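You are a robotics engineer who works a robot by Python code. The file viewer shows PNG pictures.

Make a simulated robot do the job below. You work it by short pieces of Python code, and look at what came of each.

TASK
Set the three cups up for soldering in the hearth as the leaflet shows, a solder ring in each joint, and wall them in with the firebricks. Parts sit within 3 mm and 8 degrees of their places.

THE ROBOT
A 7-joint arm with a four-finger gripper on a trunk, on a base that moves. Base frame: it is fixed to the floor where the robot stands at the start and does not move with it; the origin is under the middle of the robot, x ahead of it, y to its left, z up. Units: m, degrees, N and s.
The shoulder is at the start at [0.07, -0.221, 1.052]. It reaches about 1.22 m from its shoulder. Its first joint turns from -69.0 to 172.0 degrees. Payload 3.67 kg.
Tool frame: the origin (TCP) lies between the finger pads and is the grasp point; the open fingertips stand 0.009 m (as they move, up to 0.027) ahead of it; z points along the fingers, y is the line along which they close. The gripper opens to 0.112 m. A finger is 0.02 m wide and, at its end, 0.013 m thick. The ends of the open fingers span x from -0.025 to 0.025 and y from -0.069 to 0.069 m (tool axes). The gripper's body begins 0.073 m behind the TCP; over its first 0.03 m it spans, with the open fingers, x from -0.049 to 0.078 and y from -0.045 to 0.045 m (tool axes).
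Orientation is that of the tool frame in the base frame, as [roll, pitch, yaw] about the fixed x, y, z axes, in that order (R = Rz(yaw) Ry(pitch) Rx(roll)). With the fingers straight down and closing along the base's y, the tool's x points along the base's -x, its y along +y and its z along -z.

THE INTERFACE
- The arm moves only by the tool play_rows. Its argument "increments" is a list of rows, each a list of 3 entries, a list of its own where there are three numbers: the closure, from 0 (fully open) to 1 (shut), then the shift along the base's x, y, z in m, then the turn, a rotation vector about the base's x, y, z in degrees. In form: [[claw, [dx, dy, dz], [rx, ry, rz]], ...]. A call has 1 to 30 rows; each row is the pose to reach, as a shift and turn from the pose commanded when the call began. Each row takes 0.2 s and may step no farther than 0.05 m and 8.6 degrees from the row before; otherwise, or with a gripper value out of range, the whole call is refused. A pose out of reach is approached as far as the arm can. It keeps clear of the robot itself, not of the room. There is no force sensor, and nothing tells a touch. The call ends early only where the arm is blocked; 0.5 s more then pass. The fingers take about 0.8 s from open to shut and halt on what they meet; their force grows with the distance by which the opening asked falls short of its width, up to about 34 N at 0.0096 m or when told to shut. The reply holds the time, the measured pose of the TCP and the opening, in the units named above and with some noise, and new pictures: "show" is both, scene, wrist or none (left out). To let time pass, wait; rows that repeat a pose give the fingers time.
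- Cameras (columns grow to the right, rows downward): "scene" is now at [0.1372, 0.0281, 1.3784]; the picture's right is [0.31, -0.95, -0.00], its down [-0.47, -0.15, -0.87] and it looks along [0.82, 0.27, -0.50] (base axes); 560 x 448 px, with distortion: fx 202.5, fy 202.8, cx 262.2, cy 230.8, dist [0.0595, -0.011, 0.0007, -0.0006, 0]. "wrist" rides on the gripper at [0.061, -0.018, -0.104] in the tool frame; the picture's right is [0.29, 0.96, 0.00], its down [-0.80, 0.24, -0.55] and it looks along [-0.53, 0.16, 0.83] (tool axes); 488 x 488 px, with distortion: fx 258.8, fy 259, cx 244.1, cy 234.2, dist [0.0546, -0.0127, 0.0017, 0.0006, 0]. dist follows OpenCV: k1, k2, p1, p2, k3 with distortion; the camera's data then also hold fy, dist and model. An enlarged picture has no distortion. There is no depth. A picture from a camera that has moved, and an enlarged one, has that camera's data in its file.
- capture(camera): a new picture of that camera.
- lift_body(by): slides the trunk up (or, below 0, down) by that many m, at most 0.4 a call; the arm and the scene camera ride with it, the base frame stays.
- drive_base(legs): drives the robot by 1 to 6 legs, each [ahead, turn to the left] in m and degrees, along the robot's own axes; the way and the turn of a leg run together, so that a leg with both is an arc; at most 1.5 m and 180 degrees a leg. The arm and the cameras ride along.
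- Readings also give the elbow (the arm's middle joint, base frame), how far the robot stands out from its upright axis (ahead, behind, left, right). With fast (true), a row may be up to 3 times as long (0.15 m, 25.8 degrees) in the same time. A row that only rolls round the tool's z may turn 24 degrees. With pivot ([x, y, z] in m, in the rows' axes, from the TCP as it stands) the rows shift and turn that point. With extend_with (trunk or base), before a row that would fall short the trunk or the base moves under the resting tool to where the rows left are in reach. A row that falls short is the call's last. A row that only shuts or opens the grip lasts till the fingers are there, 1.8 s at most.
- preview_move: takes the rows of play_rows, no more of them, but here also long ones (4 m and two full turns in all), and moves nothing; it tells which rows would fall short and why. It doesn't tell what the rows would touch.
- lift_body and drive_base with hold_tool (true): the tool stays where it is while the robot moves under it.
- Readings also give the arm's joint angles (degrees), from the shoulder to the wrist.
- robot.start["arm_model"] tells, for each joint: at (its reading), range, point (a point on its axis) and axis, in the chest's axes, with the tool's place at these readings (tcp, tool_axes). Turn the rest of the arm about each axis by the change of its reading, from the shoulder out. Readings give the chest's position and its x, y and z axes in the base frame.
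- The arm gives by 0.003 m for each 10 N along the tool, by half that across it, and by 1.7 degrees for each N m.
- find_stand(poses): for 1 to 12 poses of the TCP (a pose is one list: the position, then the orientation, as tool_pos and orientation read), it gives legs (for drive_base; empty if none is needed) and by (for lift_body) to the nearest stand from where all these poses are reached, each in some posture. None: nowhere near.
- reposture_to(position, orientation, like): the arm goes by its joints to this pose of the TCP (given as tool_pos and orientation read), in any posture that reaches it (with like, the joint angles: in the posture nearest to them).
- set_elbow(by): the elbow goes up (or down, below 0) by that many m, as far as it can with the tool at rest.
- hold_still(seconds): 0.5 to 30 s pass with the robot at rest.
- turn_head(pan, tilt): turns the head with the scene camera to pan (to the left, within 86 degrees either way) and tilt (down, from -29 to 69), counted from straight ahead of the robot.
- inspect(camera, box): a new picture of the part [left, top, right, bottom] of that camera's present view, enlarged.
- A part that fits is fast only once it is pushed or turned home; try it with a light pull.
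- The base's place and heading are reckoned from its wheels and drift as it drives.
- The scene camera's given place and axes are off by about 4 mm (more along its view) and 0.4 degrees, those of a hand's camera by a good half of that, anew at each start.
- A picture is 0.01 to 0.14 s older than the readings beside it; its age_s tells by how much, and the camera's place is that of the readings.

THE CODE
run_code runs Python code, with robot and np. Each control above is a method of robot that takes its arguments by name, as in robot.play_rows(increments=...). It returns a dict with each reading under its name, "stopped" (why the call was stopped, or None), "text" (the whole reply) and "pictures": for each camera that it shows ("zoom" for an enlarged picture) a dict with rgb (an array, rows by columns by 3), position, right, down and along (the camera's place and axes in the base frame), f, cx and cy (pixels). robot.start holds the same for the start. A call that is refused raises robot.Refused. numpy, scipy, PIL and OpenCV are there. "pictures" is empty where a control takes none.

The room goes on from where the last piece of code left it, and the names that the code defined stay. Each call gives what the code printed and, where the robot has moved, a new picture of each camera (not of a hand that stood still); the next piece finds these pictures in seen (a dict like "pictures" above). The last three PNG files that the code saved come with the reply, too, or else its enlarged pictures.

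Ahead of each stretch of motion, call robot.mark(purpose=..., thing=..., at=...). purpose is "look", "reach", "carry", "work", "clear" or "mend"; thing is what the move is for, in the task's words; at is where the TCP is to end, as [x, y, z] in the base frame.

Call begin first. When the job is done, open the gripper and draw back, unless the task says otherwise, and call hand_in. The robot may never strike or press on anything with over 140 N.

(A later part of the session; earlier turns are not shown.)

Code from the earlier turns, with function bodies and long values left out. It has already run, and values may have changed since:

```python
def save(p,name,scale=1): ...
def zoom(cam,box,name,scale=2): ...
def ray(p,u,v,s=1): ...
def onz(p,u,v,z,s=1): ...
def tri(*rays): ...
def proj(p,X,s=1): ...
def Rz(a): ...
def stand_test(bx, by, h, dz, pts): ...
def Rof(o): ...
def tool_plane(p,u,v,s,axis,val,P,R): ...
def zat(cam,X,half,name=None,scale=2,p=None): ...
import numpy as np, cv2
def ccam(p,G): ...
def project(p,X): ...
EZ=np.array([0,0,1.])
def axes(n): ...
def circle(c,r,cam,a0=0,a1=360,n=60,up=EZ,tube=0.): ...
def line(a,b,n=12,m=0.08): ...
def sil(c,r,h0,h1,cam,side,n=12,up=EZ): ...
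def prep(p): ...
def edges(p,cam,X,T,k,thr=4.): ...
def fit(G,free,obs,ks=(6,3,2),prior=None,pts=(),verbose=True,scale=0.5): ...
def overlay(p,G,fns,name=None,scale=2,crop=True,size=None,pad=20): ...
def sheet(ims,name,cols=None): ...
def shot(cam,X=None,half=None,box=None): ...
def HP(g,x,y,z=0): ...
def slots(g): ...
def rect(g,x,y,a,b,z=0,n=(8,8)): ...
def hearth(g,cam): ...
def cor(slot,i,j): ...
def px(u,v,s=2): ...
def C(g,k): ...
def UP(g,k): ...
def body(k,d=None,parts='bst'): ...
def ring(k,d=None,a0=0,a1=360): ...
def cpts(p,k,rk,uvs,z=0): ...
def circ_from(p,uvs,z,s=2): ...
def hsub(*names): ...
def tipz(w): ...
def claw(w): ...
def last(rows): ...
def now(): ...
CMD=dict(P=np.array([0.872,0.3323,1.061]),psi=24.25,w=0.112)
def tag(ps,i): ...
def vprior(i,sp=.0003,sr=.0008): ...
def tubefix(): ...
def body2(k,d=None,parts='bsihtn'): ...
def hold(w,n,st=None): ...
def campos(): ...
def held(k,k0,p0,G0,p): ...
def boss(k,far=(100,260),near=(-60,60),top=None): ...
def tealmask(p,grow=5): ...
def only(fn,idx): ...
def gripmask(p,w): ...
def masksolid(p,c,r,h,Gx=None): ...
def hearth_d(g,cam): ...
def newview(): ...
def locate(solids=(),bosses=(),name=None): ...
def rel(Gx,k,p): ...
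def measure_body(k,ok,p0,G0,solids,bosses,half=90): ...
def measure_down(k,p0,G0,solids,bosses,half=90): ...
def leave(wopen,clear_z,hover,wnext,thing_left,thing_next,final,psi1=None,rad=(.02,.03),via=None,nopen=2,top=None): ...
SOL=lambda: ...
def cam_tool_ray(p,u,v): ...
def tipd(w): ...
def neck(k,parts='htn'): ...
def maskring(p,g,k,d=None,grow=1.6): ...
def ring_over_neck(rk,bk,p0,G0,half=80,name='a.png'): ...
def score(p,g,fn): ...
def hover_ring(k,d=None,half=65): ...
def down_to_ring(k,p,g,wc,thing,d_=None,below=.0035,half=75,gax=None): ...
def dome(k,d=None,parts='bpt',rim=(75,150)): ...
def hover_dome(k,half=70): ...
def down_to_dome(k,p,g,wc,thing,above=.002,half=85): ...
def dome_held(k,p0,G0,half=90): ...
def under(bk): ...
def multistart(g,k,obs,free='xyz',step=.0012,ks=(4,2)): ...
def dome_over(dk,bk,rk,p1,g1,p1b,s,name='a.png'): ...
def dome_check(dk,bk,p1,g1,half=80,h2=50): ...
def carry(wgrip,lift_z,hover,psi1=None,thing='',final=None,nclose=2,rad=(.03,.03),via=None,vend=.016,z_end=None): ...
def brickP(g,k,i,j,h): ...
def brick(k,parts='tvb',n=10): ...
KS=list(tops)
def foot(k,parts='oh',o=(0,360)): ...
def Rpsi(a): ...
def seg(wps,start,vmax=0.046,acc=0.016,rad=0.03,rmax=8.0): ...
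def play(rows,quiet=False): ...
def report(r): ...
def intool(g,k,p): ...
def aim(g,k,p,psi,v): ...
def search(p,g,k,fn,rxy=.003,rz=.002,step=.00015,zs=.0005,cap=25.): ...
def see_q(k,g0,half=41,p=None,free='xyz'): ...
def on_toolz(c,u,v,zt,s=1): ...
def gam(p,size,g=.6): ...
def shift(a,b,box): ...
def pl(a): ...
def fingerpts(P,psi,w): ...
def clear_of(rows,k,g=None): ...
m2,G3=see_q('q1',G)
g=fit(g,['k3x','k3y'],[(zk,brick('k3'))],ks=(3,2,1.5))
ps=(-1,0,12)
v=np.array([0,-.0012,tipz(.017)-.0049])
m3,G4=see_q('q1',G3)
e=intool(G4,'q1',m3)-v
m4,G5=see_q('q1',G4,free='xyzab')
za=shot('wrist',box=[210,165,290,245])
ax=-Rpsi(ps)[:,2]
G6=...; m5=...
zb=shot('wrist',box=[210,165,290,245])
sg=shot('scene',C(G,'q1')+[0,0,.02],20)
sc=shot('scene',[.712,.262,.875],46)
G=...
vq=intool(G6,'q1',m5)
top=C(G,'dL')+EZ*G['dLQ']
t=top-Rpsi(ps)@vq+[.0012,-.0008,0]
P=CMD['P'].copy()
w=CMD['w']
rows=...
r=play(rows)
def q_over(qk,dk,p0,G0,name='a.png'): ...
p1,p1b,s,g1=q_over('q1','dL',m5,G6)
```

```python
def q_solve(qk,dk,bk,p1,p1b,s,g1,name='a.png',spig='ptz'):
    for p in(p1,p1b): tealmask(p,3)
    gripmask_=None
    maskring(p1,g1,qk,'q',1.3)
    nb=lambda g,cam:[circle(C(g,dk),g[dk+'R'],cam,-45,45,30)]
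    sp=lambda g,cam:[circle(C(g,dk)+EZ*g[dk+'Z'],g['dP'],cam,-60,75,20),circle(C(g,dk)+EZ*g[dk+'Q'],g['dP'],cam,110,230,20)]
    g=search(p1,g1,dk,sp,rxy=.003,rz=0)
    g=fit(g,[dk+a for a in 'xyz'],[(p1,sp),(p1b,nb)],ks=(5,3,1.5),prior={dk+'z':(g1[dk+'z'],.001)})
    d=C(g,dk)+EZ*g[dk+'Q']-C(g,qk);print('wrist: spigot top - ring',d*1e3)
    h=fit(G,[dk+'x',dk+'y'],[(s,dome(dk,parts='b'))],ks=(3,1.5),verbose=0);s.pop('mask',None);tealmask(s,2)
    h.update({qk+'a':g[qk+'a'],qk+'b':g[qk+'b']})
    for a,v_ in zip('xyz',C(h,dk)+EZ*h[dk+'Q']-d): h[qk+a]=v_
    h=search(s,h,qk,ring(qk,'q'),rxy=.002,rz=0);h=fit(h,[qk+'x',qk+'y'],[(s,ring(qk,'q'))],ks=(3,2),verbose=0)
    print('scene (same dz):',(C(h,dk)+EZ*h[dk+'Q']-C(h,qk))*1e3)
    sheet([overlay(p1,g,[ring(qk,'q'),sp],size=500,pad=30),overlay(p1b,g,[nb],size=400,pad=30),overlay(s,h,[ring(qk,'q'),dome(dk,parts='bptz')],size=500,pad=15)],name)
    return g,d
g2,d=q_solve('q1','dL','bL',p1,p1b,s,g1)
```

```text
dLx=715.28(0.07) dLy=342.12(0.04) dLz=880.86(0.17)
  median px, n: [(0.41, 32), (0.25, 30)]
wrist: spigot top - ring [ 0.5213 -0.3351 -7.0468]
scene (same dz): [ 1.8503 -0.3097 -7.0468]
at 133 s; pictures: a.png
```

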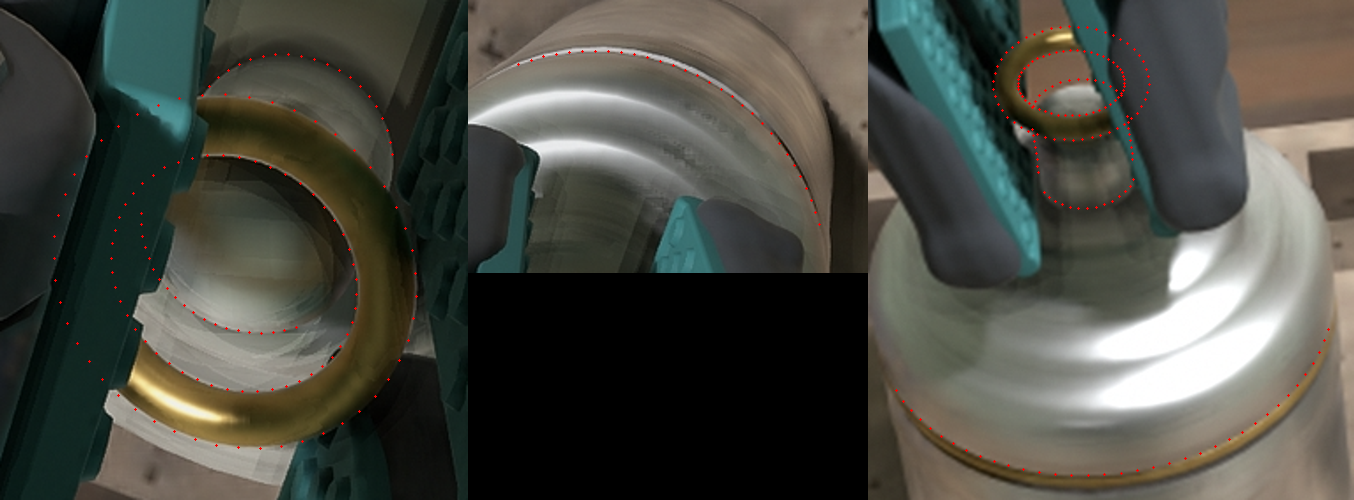

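```python
P=CMD['P'].copy();w=CMD['w']
r=play(seg([(P+[.0001,-.0003,-.003],ps,w,.004),(P+[.0001,-.0003,-.0094],ps,w,.004)],now(),acc=.005,rad=.001))
p2,p2b,s,g3=q_over('q1','dL',p1,g1)
sheet([gam(p2,560,.8),gam(s,700,.8)],'a.png')
```

```text
t 134.5 cmd [0.7144 0.3464 0.9342] psi [-1.  0. 12.] | read-cmd mm [-0.1 -0.4  0.7] deg [ 0.1 -0.   0.1] | width 0.0147 asked 0.0115 | q [162.6, -13.0, -1.7, 129.4, 3.5, -38.8, 23.8]
q1x=714.02(0.02) q1y=343.40(0.03)
  median px, n: [(0.43, 49)]
ring in tool [-0.4523  0.0067 22.2514]
at 134 s; pictures: scene, wrist, a.png
```

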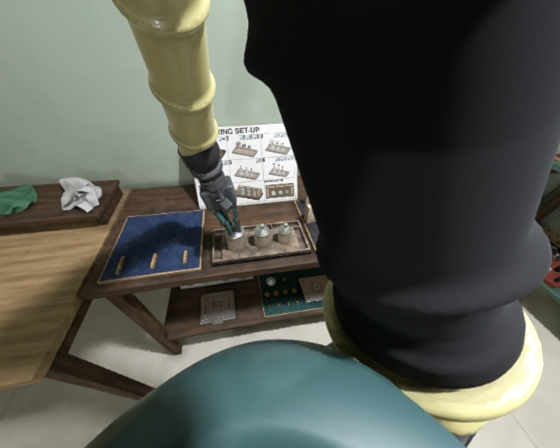

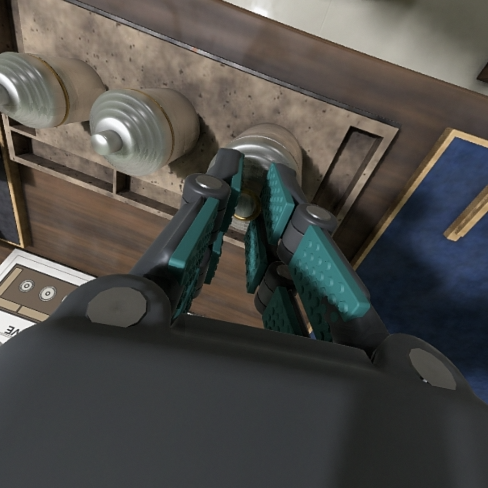

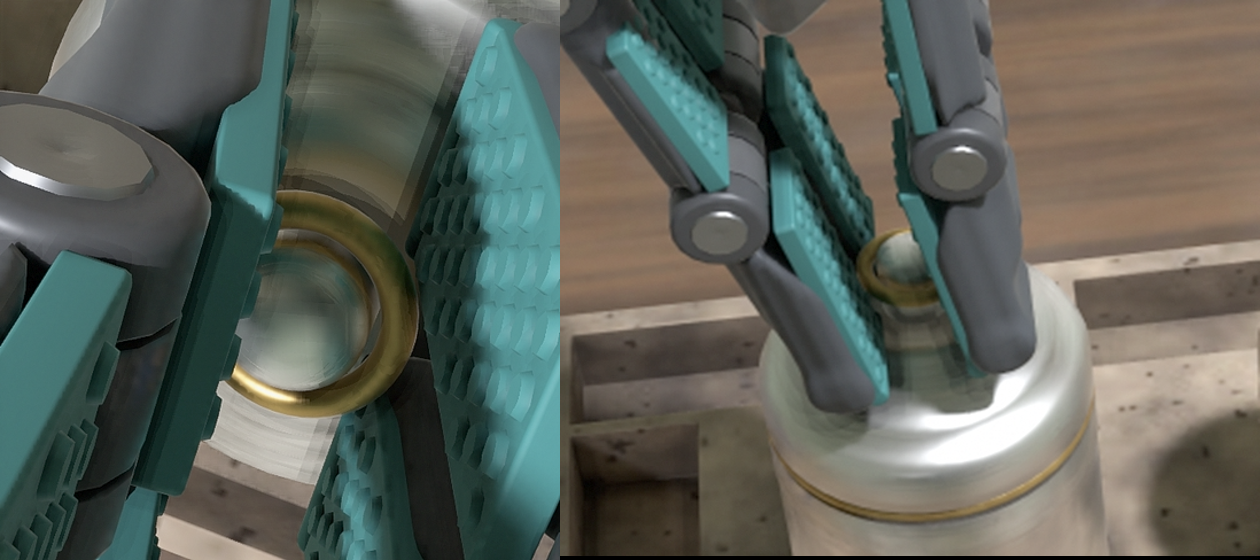

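```python
for k in('q2','q3'): G[k+'x']+=.0018;G[k+'y']-=.0014;G[k+'z']=.8186
P=CMD['P'].copy();ax=-Rpsi(ps)[:,2]
hov=np.array([G['q2x']+.001,G['q2y']-.0005,.864]);p0=(-1,0,0)
robot.mark(purpose='reach',thing='second small solder ring (after letting go of the first)',at=[hov[0],hov[1],.842])
rows=hold(.024,2)+seg([(P+ax*.012,ps,.024,.015),(P+[0,.002,.036],ps,.024),(np.r_[hov[:2],.962],p0,.024),(hov+[0,0,.008],p0,.024,.03),(hov,p0,.024,.008)],(P,ps,.024),rad=[.003,.012,.03,.001])
print('brick clearance',clear_of(rows,'k3'))
r=play(rows)
m1,G2=see_q('q2',G)
zf=shot('wrist',box=[60,60,260,260])
sc=shot('scene',C(G,'dL')+[0,0,.02],20)
sheet([overlay(m1,G2,[ring('q2','q')],size=445,crop=False),gam(zf,445,.9),sc],'a.png')
```

```text
brick clearance 9.4
t 138.8 cmd [ 0.6823 -0.0649  0.864 ] psi [-1.  0.  0.] | read-cmd mm [-0.7  0.8 -0.8] deg [-0.1  0.1  0. ] | width 0.0247 asked 0.0240 | q [160.6, 14.1, -53.3, 135.5, 19.0, -23.0, -46.6]
q2x=680.07(0.09) q2y=-62.89(0.03) q2z=817.91(0.21)
  median px, n: [(0.17, 98)]
in tool [0.0003 0.0006 0.045 ] score 79.96201695506235
at 139 s; pictures: scene, wrist, a.png
```

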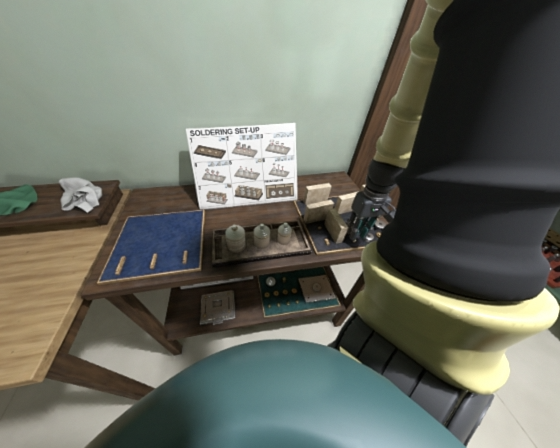

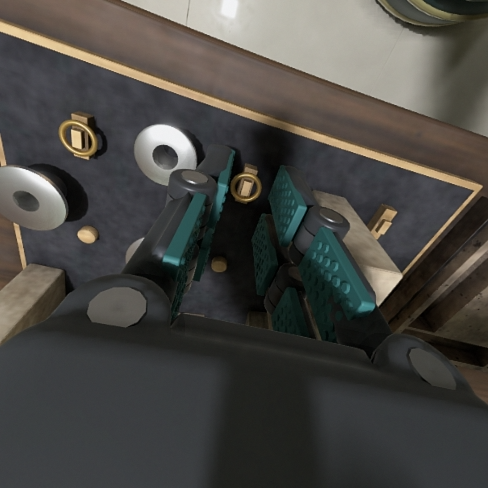

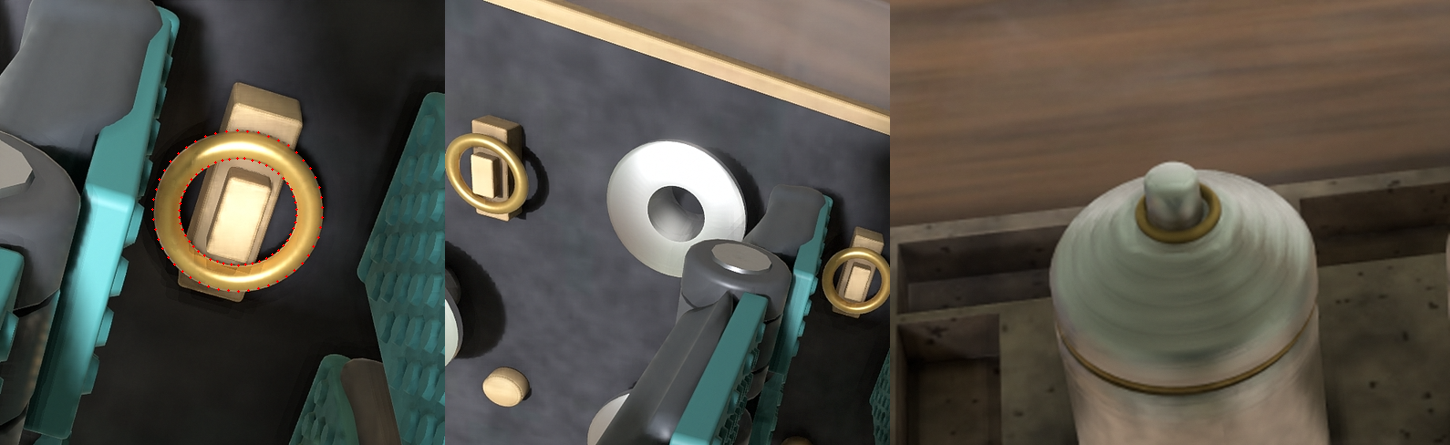

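```python
v=np.array([0,0,.0238]);t=aim(G2,'q2',m1,p0,v)
robot.mark(purpose='reach',thing='second small solder ring',at=[float(x) for x in t])
r=play(seg([(t+[0,0,.008],p0,.024,.012),(t,p0,.024,.008)],now(),rad=.002,acc=.01))
m2,G3=see_q('q2',G2);e=intool(G3,'q2',m2)-v;print(e*1e3)
assert np.abs(e[:2]).max()<.0013 and abs(e[2])<.0012
r=play(hold(.0115,3))
m3,G4=see_q('q2',G3,free='xyzab')
assert r['gripper_width']>.014
vq=intool(G4,'q2',m3);vq[2]=intool(G3,'q2',m2)[2];vq[:2]=[-.0003,0]
t=C(G,'dM')+EZ*G['dMQ']-Rpsi(p0)@vq+[.0018,-.0006,0]
r=carry(.0115,.962,t+[0,0,.0055],thing='second small solder ring to the spigot of the medium cup',final=t-[0,0,.005],nclose=0,rad=(.03,.014))
p1,p1b,s,g1=q_over('q2','dM',m3,G4)
g2,d=q_solve('q2','dM','bM',p1,p1b,s,g1)
```

```text
t 139.9 cmd [ 0.682  -0.0643  0.8428] psi [-1.  0.  0.] | read-cmd mm [-0.2  0.4 -0.1] deg [-0.1  0.1  0. ] | width 0.0241 asked 0.0240 | q [159.5, 16.6, -52.3, 135.6, 19.2, -20.0, -46.7]
q2x=682.12(0.08) q2y=-61.74(0.03) q2z=818.05(0.16)
  median px, n: [(0.15, 100)]
in tool [-0.0003  0.0007  0.0235] score 81.94206131931173
[-0.2785  0.6861 -0.3216]
t 140.9 cmd [ 0.682  -0.0643  0.8428] psi [-1.  0.  0.] | read-cmd mm [ 0.2 -0.1  0.4] deg [-0.1  0.1  0. ] | width 0.0156 asked 0.0115 | q [159.5, 16.6, -52.4, 135.6, 19.1, -20.1, -46.7]
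q2x=681.28(0.39) q2y=-63.32(0.16) q2z=818.79(0.82) q2a=-4.50(14.46) q2b=10.10(12.00)
  median px, n: [(0.17, 62)]
in tool [-0.0003 -0.      0.0239] score 48.34923228857277
t 144.2 cmd [0.711  0.2562 0.9377] psi [-1.  0.  0.] | read-cmd mm [-0.3  1.9 -0.1] deg [-0.1  0.1  0. ] | width 0.0153 asked 0.0115 | q [162.9, -14.6, -19.8, 136.0, 32.8, -36.8, -17.7]
q2x=711.33(0.02) q2y=259.35(0.02)
  median px, n: [(0.29, 58)]
ring in tool [-0.4004 -0.1314 23.9165]
dMx=711.34(0.13) dMy=259.30(0.09) dMz=873.34(0.28)
  median px, n: [(0.24, 11), (0.77, 15)]
wrist: spigot top - ring [ 0.0141 -0.0415 -5.2687]
scene (same dz): [ 0.119  -1.8288 -5.2687]
at 144 s; pictures: scene, wrist, a.png
```

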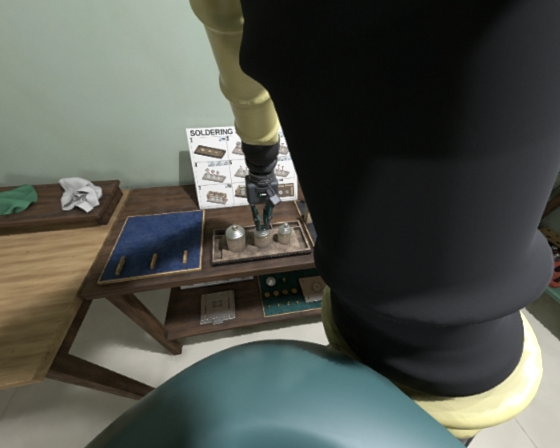

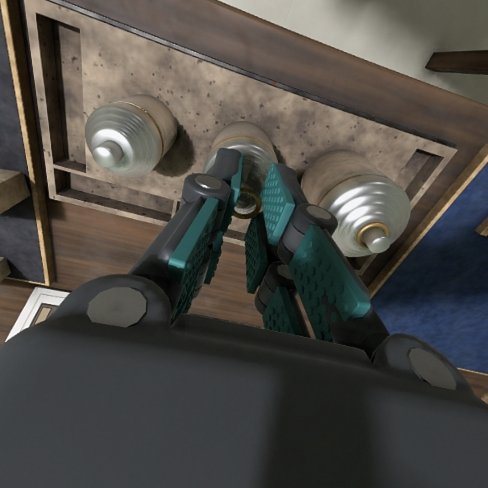

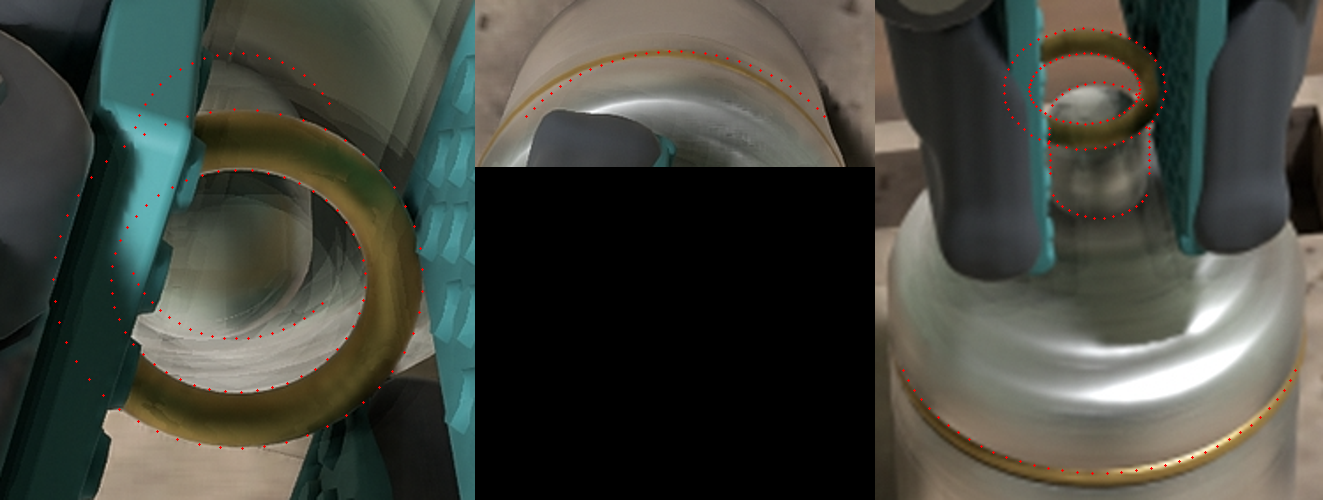

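```python
def q_solve(qk,dk,p1,p1b,s,g1,name='a.png',dz0=None):
    # head camera first (good across), then the wrist from there
    s.pop('mask',None);tealmask(s,2)
    h=fit(G,[dk+'x',dk+'y'],[(s,dome(dk,parts='bp'))],ks=(3,1.5),verbose=0)
    d0=C(g1,dk)+EZ*g1[dk+'Q']-C(g1,qk);d0[:2]=0
    if dz0 is not None: d0[2]=dz0
    h.update({qk+'a':g1[qk+'a'],qk+'b':g1[qk+'b']})
    for a,v_ in zip('xyz',C(h,dk)+EZ*h[dk+'Q']-d0): h[qk+a]=v_
    h=search(s,h,qk,ring(qk,'q'),rxy=.003,rz=0);h=fit(h,[qk+'x',qk+'y'],[(s,ring(qk,'q'))],ks=(3,2),verbose=0)
    ds=C(h,dk)+EZ*h[dk+'Q']-C(h,qk);print('scene:',ds*1e3)
    for p in(p1,p1b): p.pop('mask',None);tealmask(p,3)
    maskring(p1,g1,qk,'q',1.3);gripmask(p1b,.015)
    g=dict(g1)
    for a,v_ in zip('xyz',C(g1,qk)+ds-EZ*g1[dk+'Q']): g[dk+a]=v_
    nb=lambda g,cam:[circle(C(g,dk),g[dk+'R'],cam,-45,45,30)]
    sp=lambda g,cam:[circle(C(g,dk)+EZ*g[dk+'Z'],g['dP'],cam,-75,60,20),circle(C(g,dk)+EZ*g[dk+'Q'],g['dP'],cam,130,260,20),sil(C(g,dk),g['dP'],g[dk+'Z'],g[dk+'Q'],cam,-1,10)]
    g=search(p1,g,dk,sp,rxy=.0012,rz=0)
    g=fit(g,[dk+a for a in 'xy'],[(p1,sp)],ks=(4,2.5,1.5),verbose=0)
    d=C(g,dk)+EZ*g[dk+'Q']-C(g,qk);print('wrist (same dz):',d*1e3)
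    dl=(ds[0]-d[0])/.55;print('both: dx %.2f dy %.2f dz %.2f'%((d[0]-.48*dl)*1e3,(d[1]+ds[1])/2*1e3,(d[2]+dl)*1e3))
    sheet([overlay(p1,g,[ring(qk,'q'),sp],size=480,pad=30),overlay(s,h,[ring(qk,'q'),dome(dk,parts='bptz')],size=480,pad=15)],name)
    return g,d,ds
P=CMD['P'].copy();w=CMD['w']
r=play(seg([(P+[0,-.0014,-.0025],p0,w,.003)],now(),acc=.004))
p1,p1b,s,g1=q_over('q2','dM',p1,g1)
g2,d,ds=q_solve('q2','dM',p1,p1b,s,g1,dz0=-.003)
```

```text
t 145.0 cmd [0.711  0.2548 0.9352] psi [-1.  0.  0.] | read-cmd mm [-0.5  0.9  0.5] deg [-0.1  0.1  0. ] | width 0.0153 asked 0.0115 | q [162.8, -14.3, -19.8, 136.2, 32.8, -36.4, -17.9]
q2x=711.72(0.02) q2y=256.56(0.03)
  median px, n: [(0.38, 57)]
ring in tool [-0.3963 -0.0204 23.8881]
scene: [ 1.1816  0.5259 -3.    ]
wrist (same dz): [ 0.9915 -0.05   -3.    ]
both: dx 0.83 dy 0.24 dz -2.65
at 145 s; pictures: scene, wrist, a.png
```

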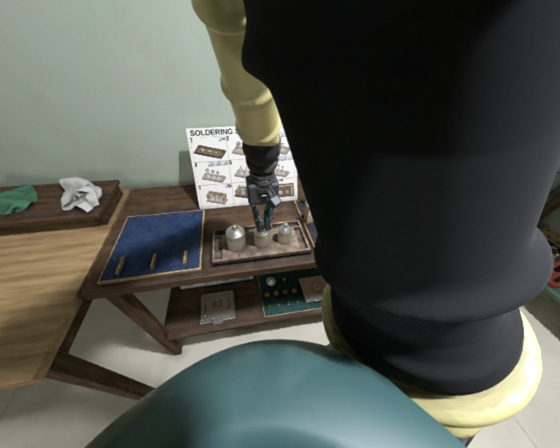

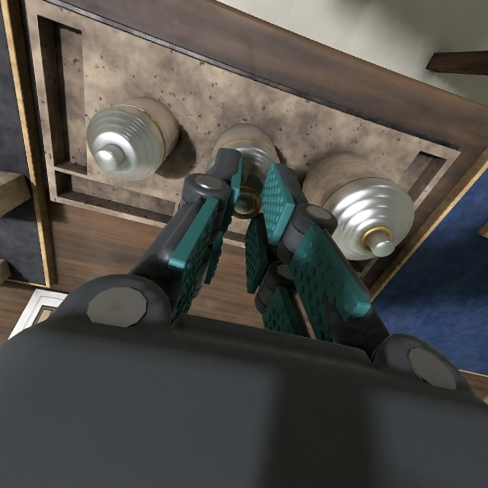

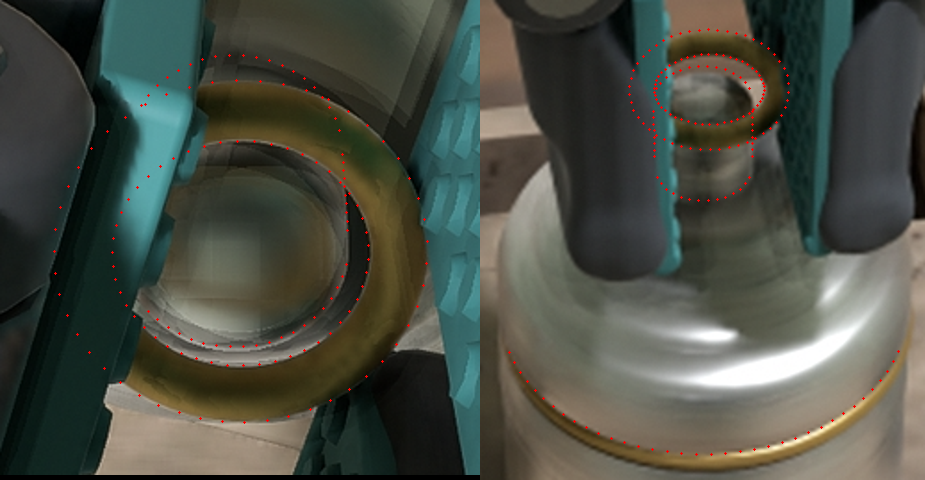

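```python
P=CMD['P'].copy();w=CMD['w']
r=play(seg([(P+[.0006,.0001,-.0015],p0,w,.003),(P+[.0006,.0001,-.0085],p0,w,.004)],now(),acc=.005,rad=.0006))
p2,p2b,s,g3=q_over('q2','dM',p1,g1)
sheet([gam(p2,450,.8),gam(s,560,.8)],'a.png')
```

```text
t 146.1 cmd [0.7116 0.2549 0.9267] psi [-1.  0.  0.] | read-cmd mm [-0.6  0.4  1.2] deg [-0.1  0.1  0. ] | width 0.0153 asked 0.0115 | q [162.0, -13.7, -19.5, 136.4, 33.2, -35.1, -18.1]
q2x=710.25(0.02) q2y=256.59(0.03)
  median px, n: [(0.3, 39)]
ring in tool [-0.4263 -0.0875 23.9117]
at 146 s; pictures: scene, wrist, a.png
```

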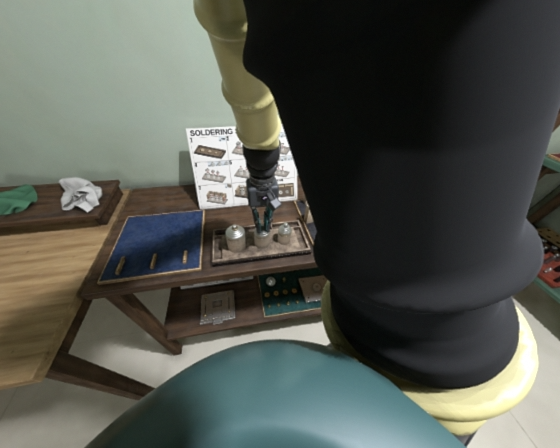

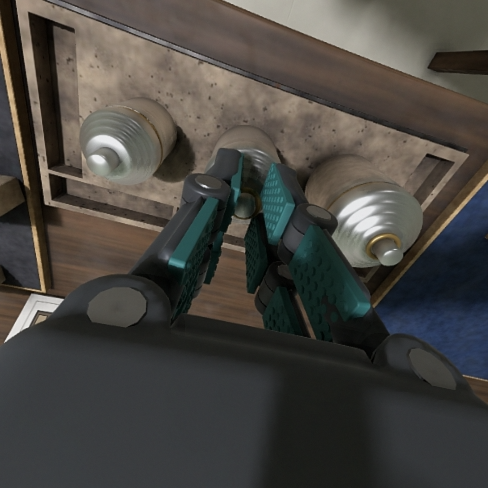

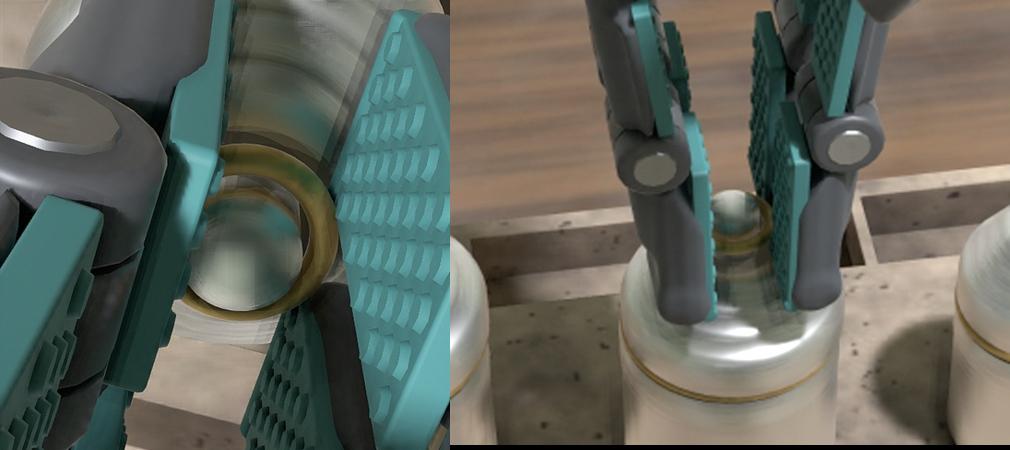

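```python
G['q3x']-=.001;G['q3y']+=.0012
vq3=np.array([-.012,0,.0238])
hov=C(G,'q3')-Rpsi(p0)@vq3+[.001,-.0005,.024]
P=CMD['P'].copy()
robot.mark(purpose='reach',thing='third small solder ring (after letting go of the second)',at=[hov[0],hov[1],.8425])
rows=hold(.025,2)+seg([(P+[0,0,.010],p0,.025,.015),(P+[0,0,.034],p0,.025),([.675,-.05,.955],p0,.025),(np.r_[hov[:2],.925],p0,.025),(hov+[0,0,.008],p0,.025,.03),(hov,p0,.025,.008)],(P,p0,.025),rad=[.003,.012,.05,.03,.001])
print('brick clearance',clear_of(rows,'k3'),clear_of(rows,'k5'))
r=play(rows)
m1,G2=see_q('q3',G)
zf=shot('wrist',box=[120,110,360,350]);gripmask(zf,.025)
sc=shot('scene',C(G,'dM')+[0,0.02,.02],28)
sheet([overlay(m1,G2,[ring('q3','q')],size=445,crop=False),overlay(zf,G2,[foot('fM'),foot('fK'),foot('fL')],size=445,crop=False),sc],'a.png')
```

```text
brick clearance 43.4 94.6
t 150.2 cmd [ 0.6672 -0.1587  0.8664] psi [-1.  0.  0.] | read-cmd mm [-1.   1.9  1.2] deg [-0.1  0.1  0. ] | width 0.024 asked 0.0250 | q [158.5, 17.5, -64.5, 129.9, 26.5, -27.9, -63.8]
q3x=679.31(0.12) q3y=-157.52(0.03) q3z=818.32(0.24)
  median px, n: [(0.23, 97)]
in tool [-0.0125  0.0006  0.0484] score 72.09631838218881
at 150 s; pictures: scene, wrist, a.png
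```

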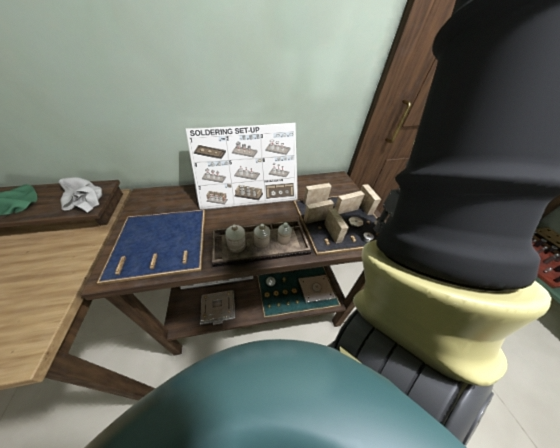

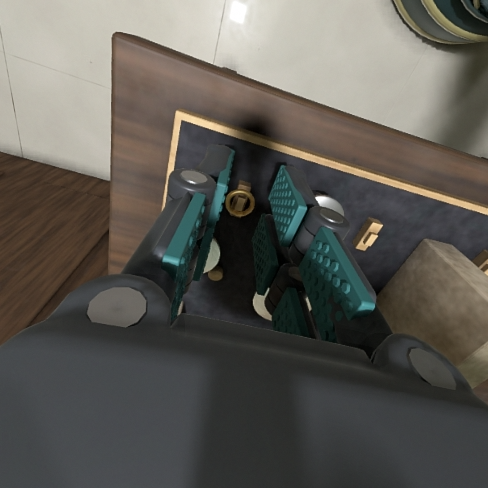

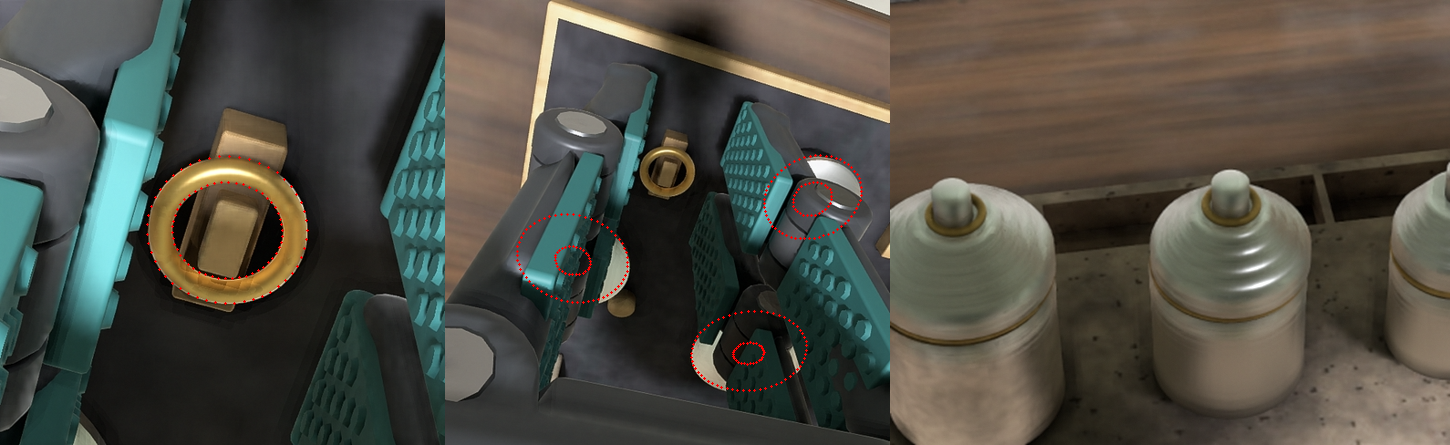

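```python
v=vq3;t=aim(G2,'q3',m1,p0,v)
robot.mark(purpose='reach',thing='third small solder ring',at=[float(x) for x in t])
r=play(seg([(t+[0,0,.008],p0,.025,.012),(t,p0,.025,.008)],now(),rad=.002,acc=.01))
m2,G3=see_q('q3',G2);e=intool(G3,'q3',m2)-v;print(e*1e3)
assert np.abs(e[:2]).max()<.0015 and abs(e[2])<.0012
r=play(hold(.0125,3))
m3,G4=see_q('q3',G3,free='xyzab')
sheet([overlay(m3,G4,[ring('q3','q')],size=445,crop=False)],'b.png')
assert r['gripper_width']>.014
vq=intool(G4,'q3',m3);print(vq)
t=C(G,'dS')+EZ*G['dSQ']-Rpsi(p0)@np.r_[vq[0],0,intool(G3,'q3',m2)[2]]+[.002,-.0012,0]
r=carry(.0125,.952,t+[0,0,.005],thing='third small solder ring to the spigot of the small cup',final=t-[0,0,.005],nclose=0,rad=(.04,.014))
p1,p1b,s,g1=q_over('q3','dS',m3,G4)
g2,d,ds=q_solve('q3','dS',p1,p1b,s,g1,dz0=-.005)
```

```text
t 151.7 cmd [ 0.6677 -0.1581  0.8418] psi [-1.  0.  0.] | read-cmd mm [-0.8  0.2 -0.1] deg [-0.1  0.1  0. ] | width 0.024 asked 0.0250 | q [157.9, 20.3, -63.1, 130.2, 26.9, -24.5, -64.0]
q3x=679.55(0.10) q3y=-156.52(0.03) q3z=818.58(0.17)
  median px, n: [(0.21, 99)]
in tool [-0.0124 -0.0005  0.0229] score 77.61602990288169
[-0.4326 -0.484  -0.856 ]
t 152.7 cmd [ 0.6677 -0.1581  0.8418] psi [-1.  0.  0.] | read-cmd mm [-0.3  0.4 -0.1] deg [0.  0.1 0. ] | width 0.0192 asked 0.0125 | q [158.0, 20.2, -63.1, 130.3, 26.9, -24.5, -64.0]
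q3x=679.86(0.25) q3y=-156.82(0.07) q3z=817.86(0.43) q3a=-5.91(8.37) q3b=3.52(7.32)
  median px, n: [(0.21, 82)]
in tool [-0.013  -0.0001  0.0236] score 62.00630647842942
[-0.013  -0.0001  0.0236]
t 155.9 cmd [0.6986 0.1785 0.9281] psi [-1.  0.  0.] | read-cmd mm [-1.2  0.6  0.3] deg [0.  0.1 0. ] | width 0.0192 asked 0.0125 | q [161.1, -12.4, -30.0, 139.3, 35.8, -35.2, -31.3]
q3x=709.85(0.02) q3y=180.20(0.02)
  median px, n: [(0.29, 77)]
ring in tool [-12.9227  -0.1632  23.6804]
scene: [ 1.0033  0.0113 -5.    ]
wrist (same dz): [ 1.0872 -0.2569 -5.    ]
both: dx 1.16 dy -0.12 dz -5.15
at 156 s; pictures: scene, wrist, b.png, a.png
```

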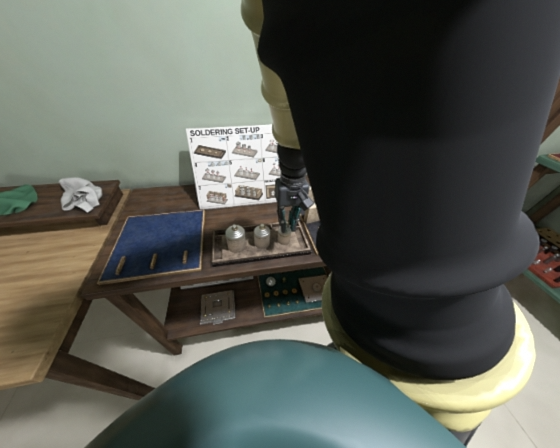

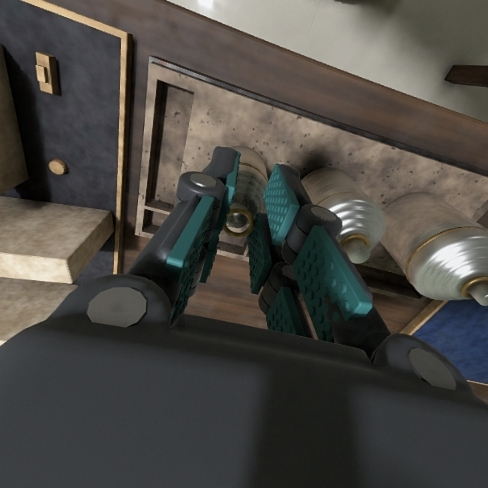

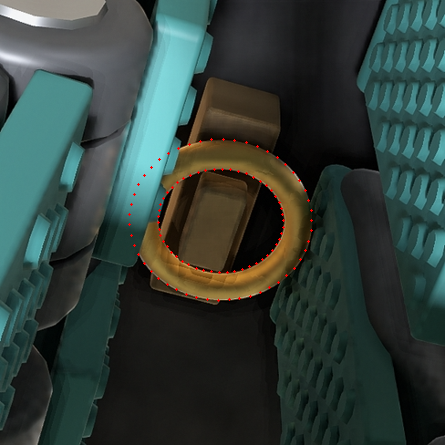

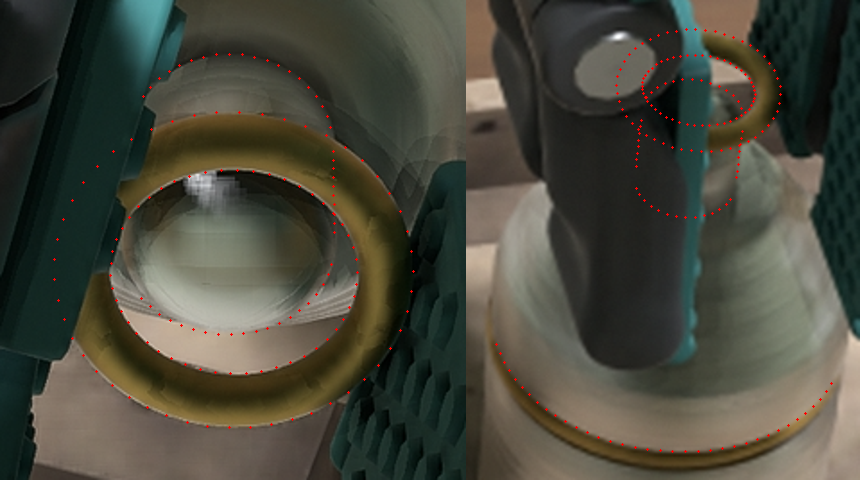

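```python
P=CMD['P'].copy();w=CMD['w']
r=play(seg([(P+[.001,-.0001,-.0028],p0,w,.003),(P+[.001,-.0001,-.0108],p0,w,.004)],now(),acc=.005,rad=.0007))
p2,p2b,s,g3=q_over('q3','dS',p1,g1)
sheet([gam(p2,450,.8),gam(s,560,.8)],'a.png')
```

```text
t 156.9 cmd [0.6996 0.1784 0.9173] psi [-1.  0.  0.] | read-cmd mm [-0.1  1.8  0.6] deg [0.  0.1 0. ] | width 0.0192 asked 0.0125 | q [160.1, -11.3, -29.4, 139.5, 36.3, -33.5, -31.6]
q3x=711.99(0.02) q3y=179.73(0.03)
  median px, n: [(0.35, 56)]
ring in tool [-12.9622  -0.2236  23.6462]
at 157 s; pictures: scene, wrist, a.png
```

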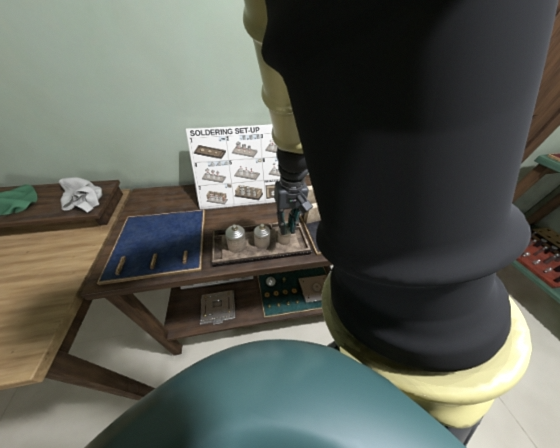

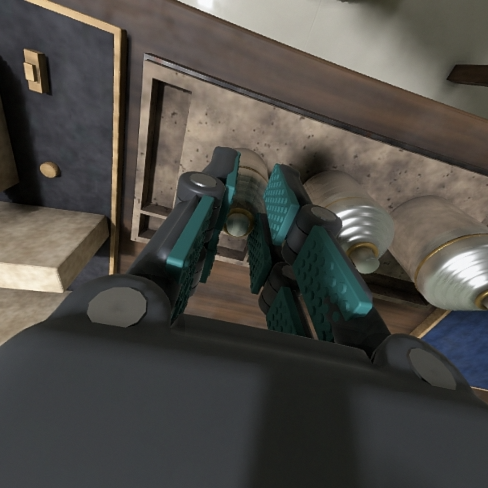

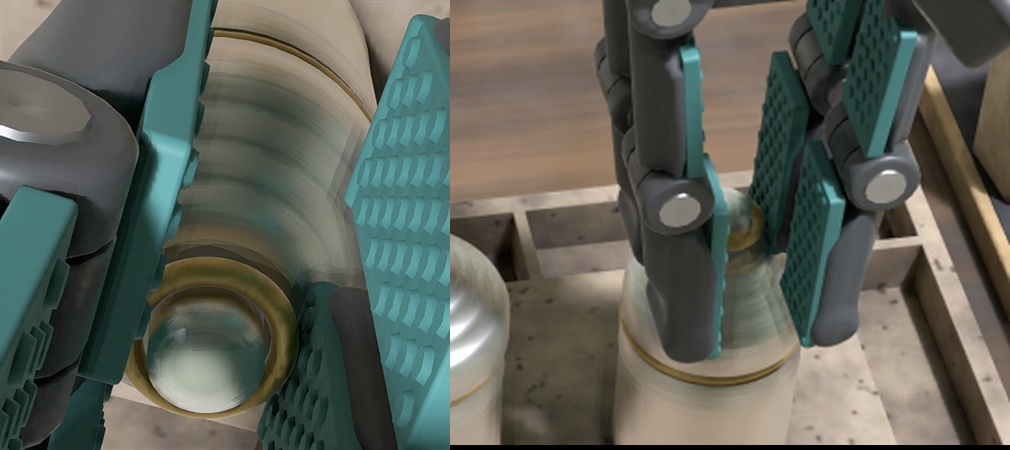

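```python
hov=np.array([G['fLx']+.0015,G['fLy']-.0005,.872])
P=CMD['P'].copy()
robot.mark(purpose='reach',thing='large foot (after letting go of the third small ring)',at=[hov[0],hov[1],.846])
rows=hold(.028,2)+seg([(P+[0,0,.010],p0,.028,.015),(P+[0,0,.032],p0,.028),(np.r_[hov[:2],.945],p0,.060),(hov+[0,0,.008],p0,.060,.03),(hov,p0,.060,.008)],(P,p0,.028),rad=[.003,.012,.03,.001])
print('brick clearance',[clear_of(rows,k) for k in KS])
r=play(rows)
m1=shot('wrist',C(G,'fL'),62);tealmask(m1,3)
g=search(m1,G,'fL',foot('fL'),rxy=.004,rz=0,step=.0002)
G2=fit(g,['fLx','fLy','fLR','fI'],[(m1,foot('fL'))],ks=(5,3,1.5))
sc=shot('scene',[.712,.262,.875],40)
sf=shot('scene',C(G,'fL'),25)
sheet([overlay(m1,G2,[foot('fL')],size=700,crop=False),sc],'a.png')
```

```text
brick clearance [np.float64(126.7), np.float64(34.9), np.float64(31.5), np.float64(39.1), np.float64(29.4)]
t 160.4 cmd [ 0.7467 -0.1044  0.872 ] psi [-1.  0.  0.] | read-cmd mm [-0.8  1.   2. ] deg [0.  0.2 0. ] | width 0.0602 asked 0.0600 | q [156.6, 16.0, -53.9, 125.4, 20.0, -29.8, -47.2]
fLx=747.02(0.03) fLy=-102.61(0.03) fLR=23.93(0.02) fI=6.53(0.05)
  median px, n: [(0.22, 87)]
at 160 s; pictures: scene, wrist, a.png
```

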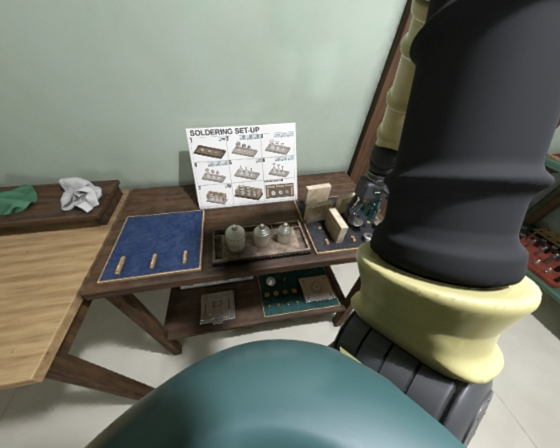

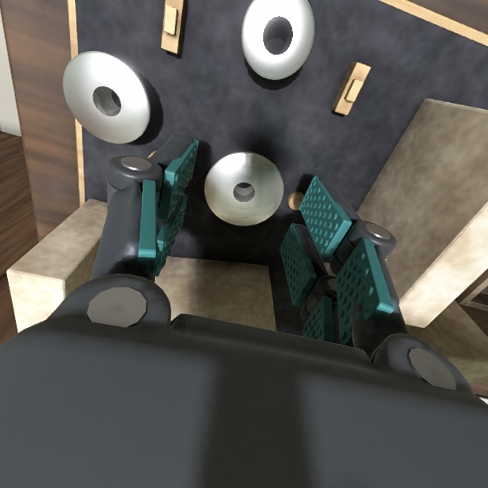

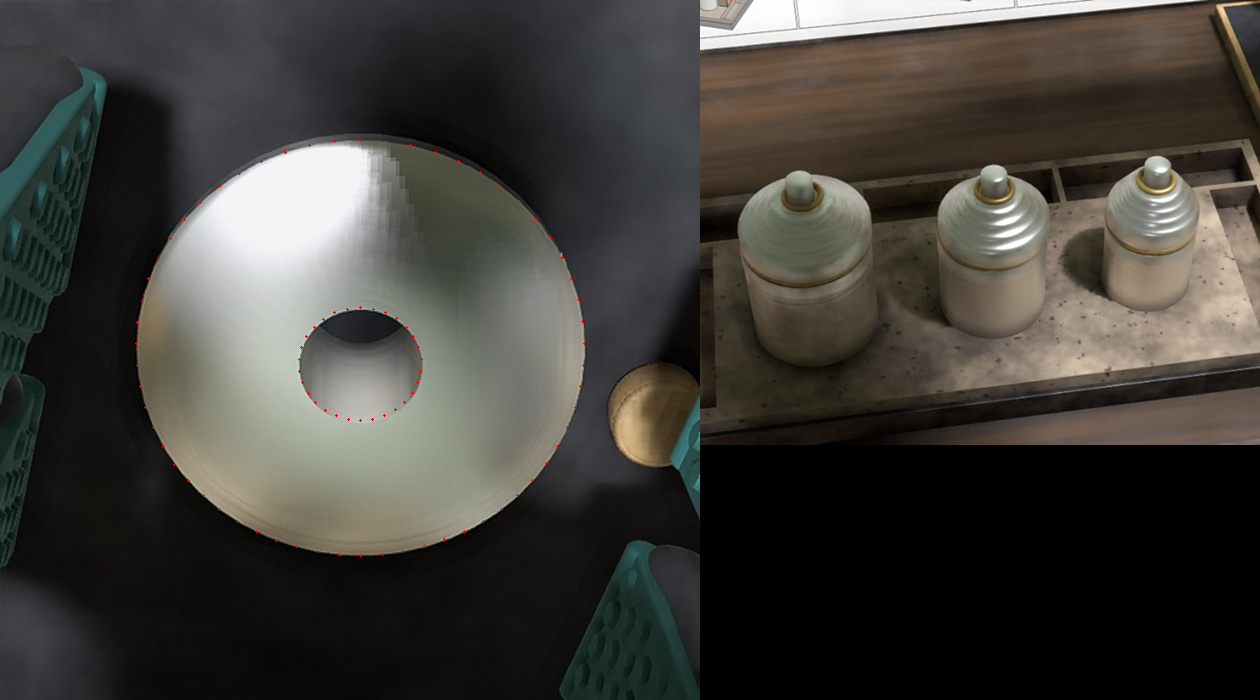

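```python
def foot2(k,arc=42):
    def fn(g,cam):
        c=C(g,k);u=UP(g,k)
        return [circle(c,g[k+'R'],cam,0,360,70,u),circle(c,g['fI'],cam,0,360,36,u),circle(c-u*g['fH'],g['fB'],cam,180-arc,180+arc,18,u)]
    return fn
G2['fB']=G2['fI']
G2=fit(G2,['fH'],[(m1,foot2('fL'))],ks=(10,5,2))
G2=fit(G2,['fH','fB'],[(m1,foot2('fL'))],ks=(2,1.5))
print(intool(G2,'fL',m1))
G.update({k:G2[k] for k in('fI','fB','fH','fLR')})
def see_f(k,g0,half=70,free='xyz',rxy=.003,rz=.002):
    p=shot('wrist',C(g0,k),half);tealmask(p,3);fn=foot2(k,30)
    h=search(p,g0,k,fn,rxy=rxy,rz=rz,step=.0002);h=fit(h,[k+s for s in free],[(p,fn)],ks=(3,2,1.5))
    print('in tool',intool(h,k,p)*1e3,'score',score(p,h,fn));return p,h
v=np.array([-.0003,0,.016]);t=aim(G2,'fL',m1,p0,v)
robot.mark(purpose='reach',thing='large foot',at=[float(x) for x in t])
r=play(seg([(t+[0,0,.008],p0,.060,.014),(t,p0,.060,.008)],now(),rad=.002,acc=.01))
m2,G3=see_f('fL',G2);e=intool(G3,'fL',m2)-v;print(e*1e3)
sheet([overlay(m1,G2,[foot2('fL')],size=500,pad=10),overlay(m2,G3,[foot2('fL',30)],size=500,pad=10)],'a.png')
```

```text
fH=20.82(0.11)
  median px, n: [(0.19, 122)]
fH=20.95(1.31) fB=6.58(0.52)
  median px, n: [(0.18, 118)]
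[-0.0014  0.0002  0.0416]
t 161.6 cmd [ 0.7478 -0.1042  0.8464] psi [-1.  0.  0.] | read-cmd mm [-0.5  0.6 -0.1] deg [0.  0.2 0. ] | width 0.0602 asked 0.0600 | q [155.0, 18.2, -52.7, 125.5, 21.1, -27.1, -48.1]
fLx=747.03(0.05) fLy=-103.87(0.03) fLz=831.16(0.10)
  median px, n: [(0.15, 109)]
in tool [ 0.4963 -0.0585 16.1666] score 80.36354368489567
[ 0.7963 -0.0585  0.1666]
at 162 s; pictures: scene, wrist, a.png
```

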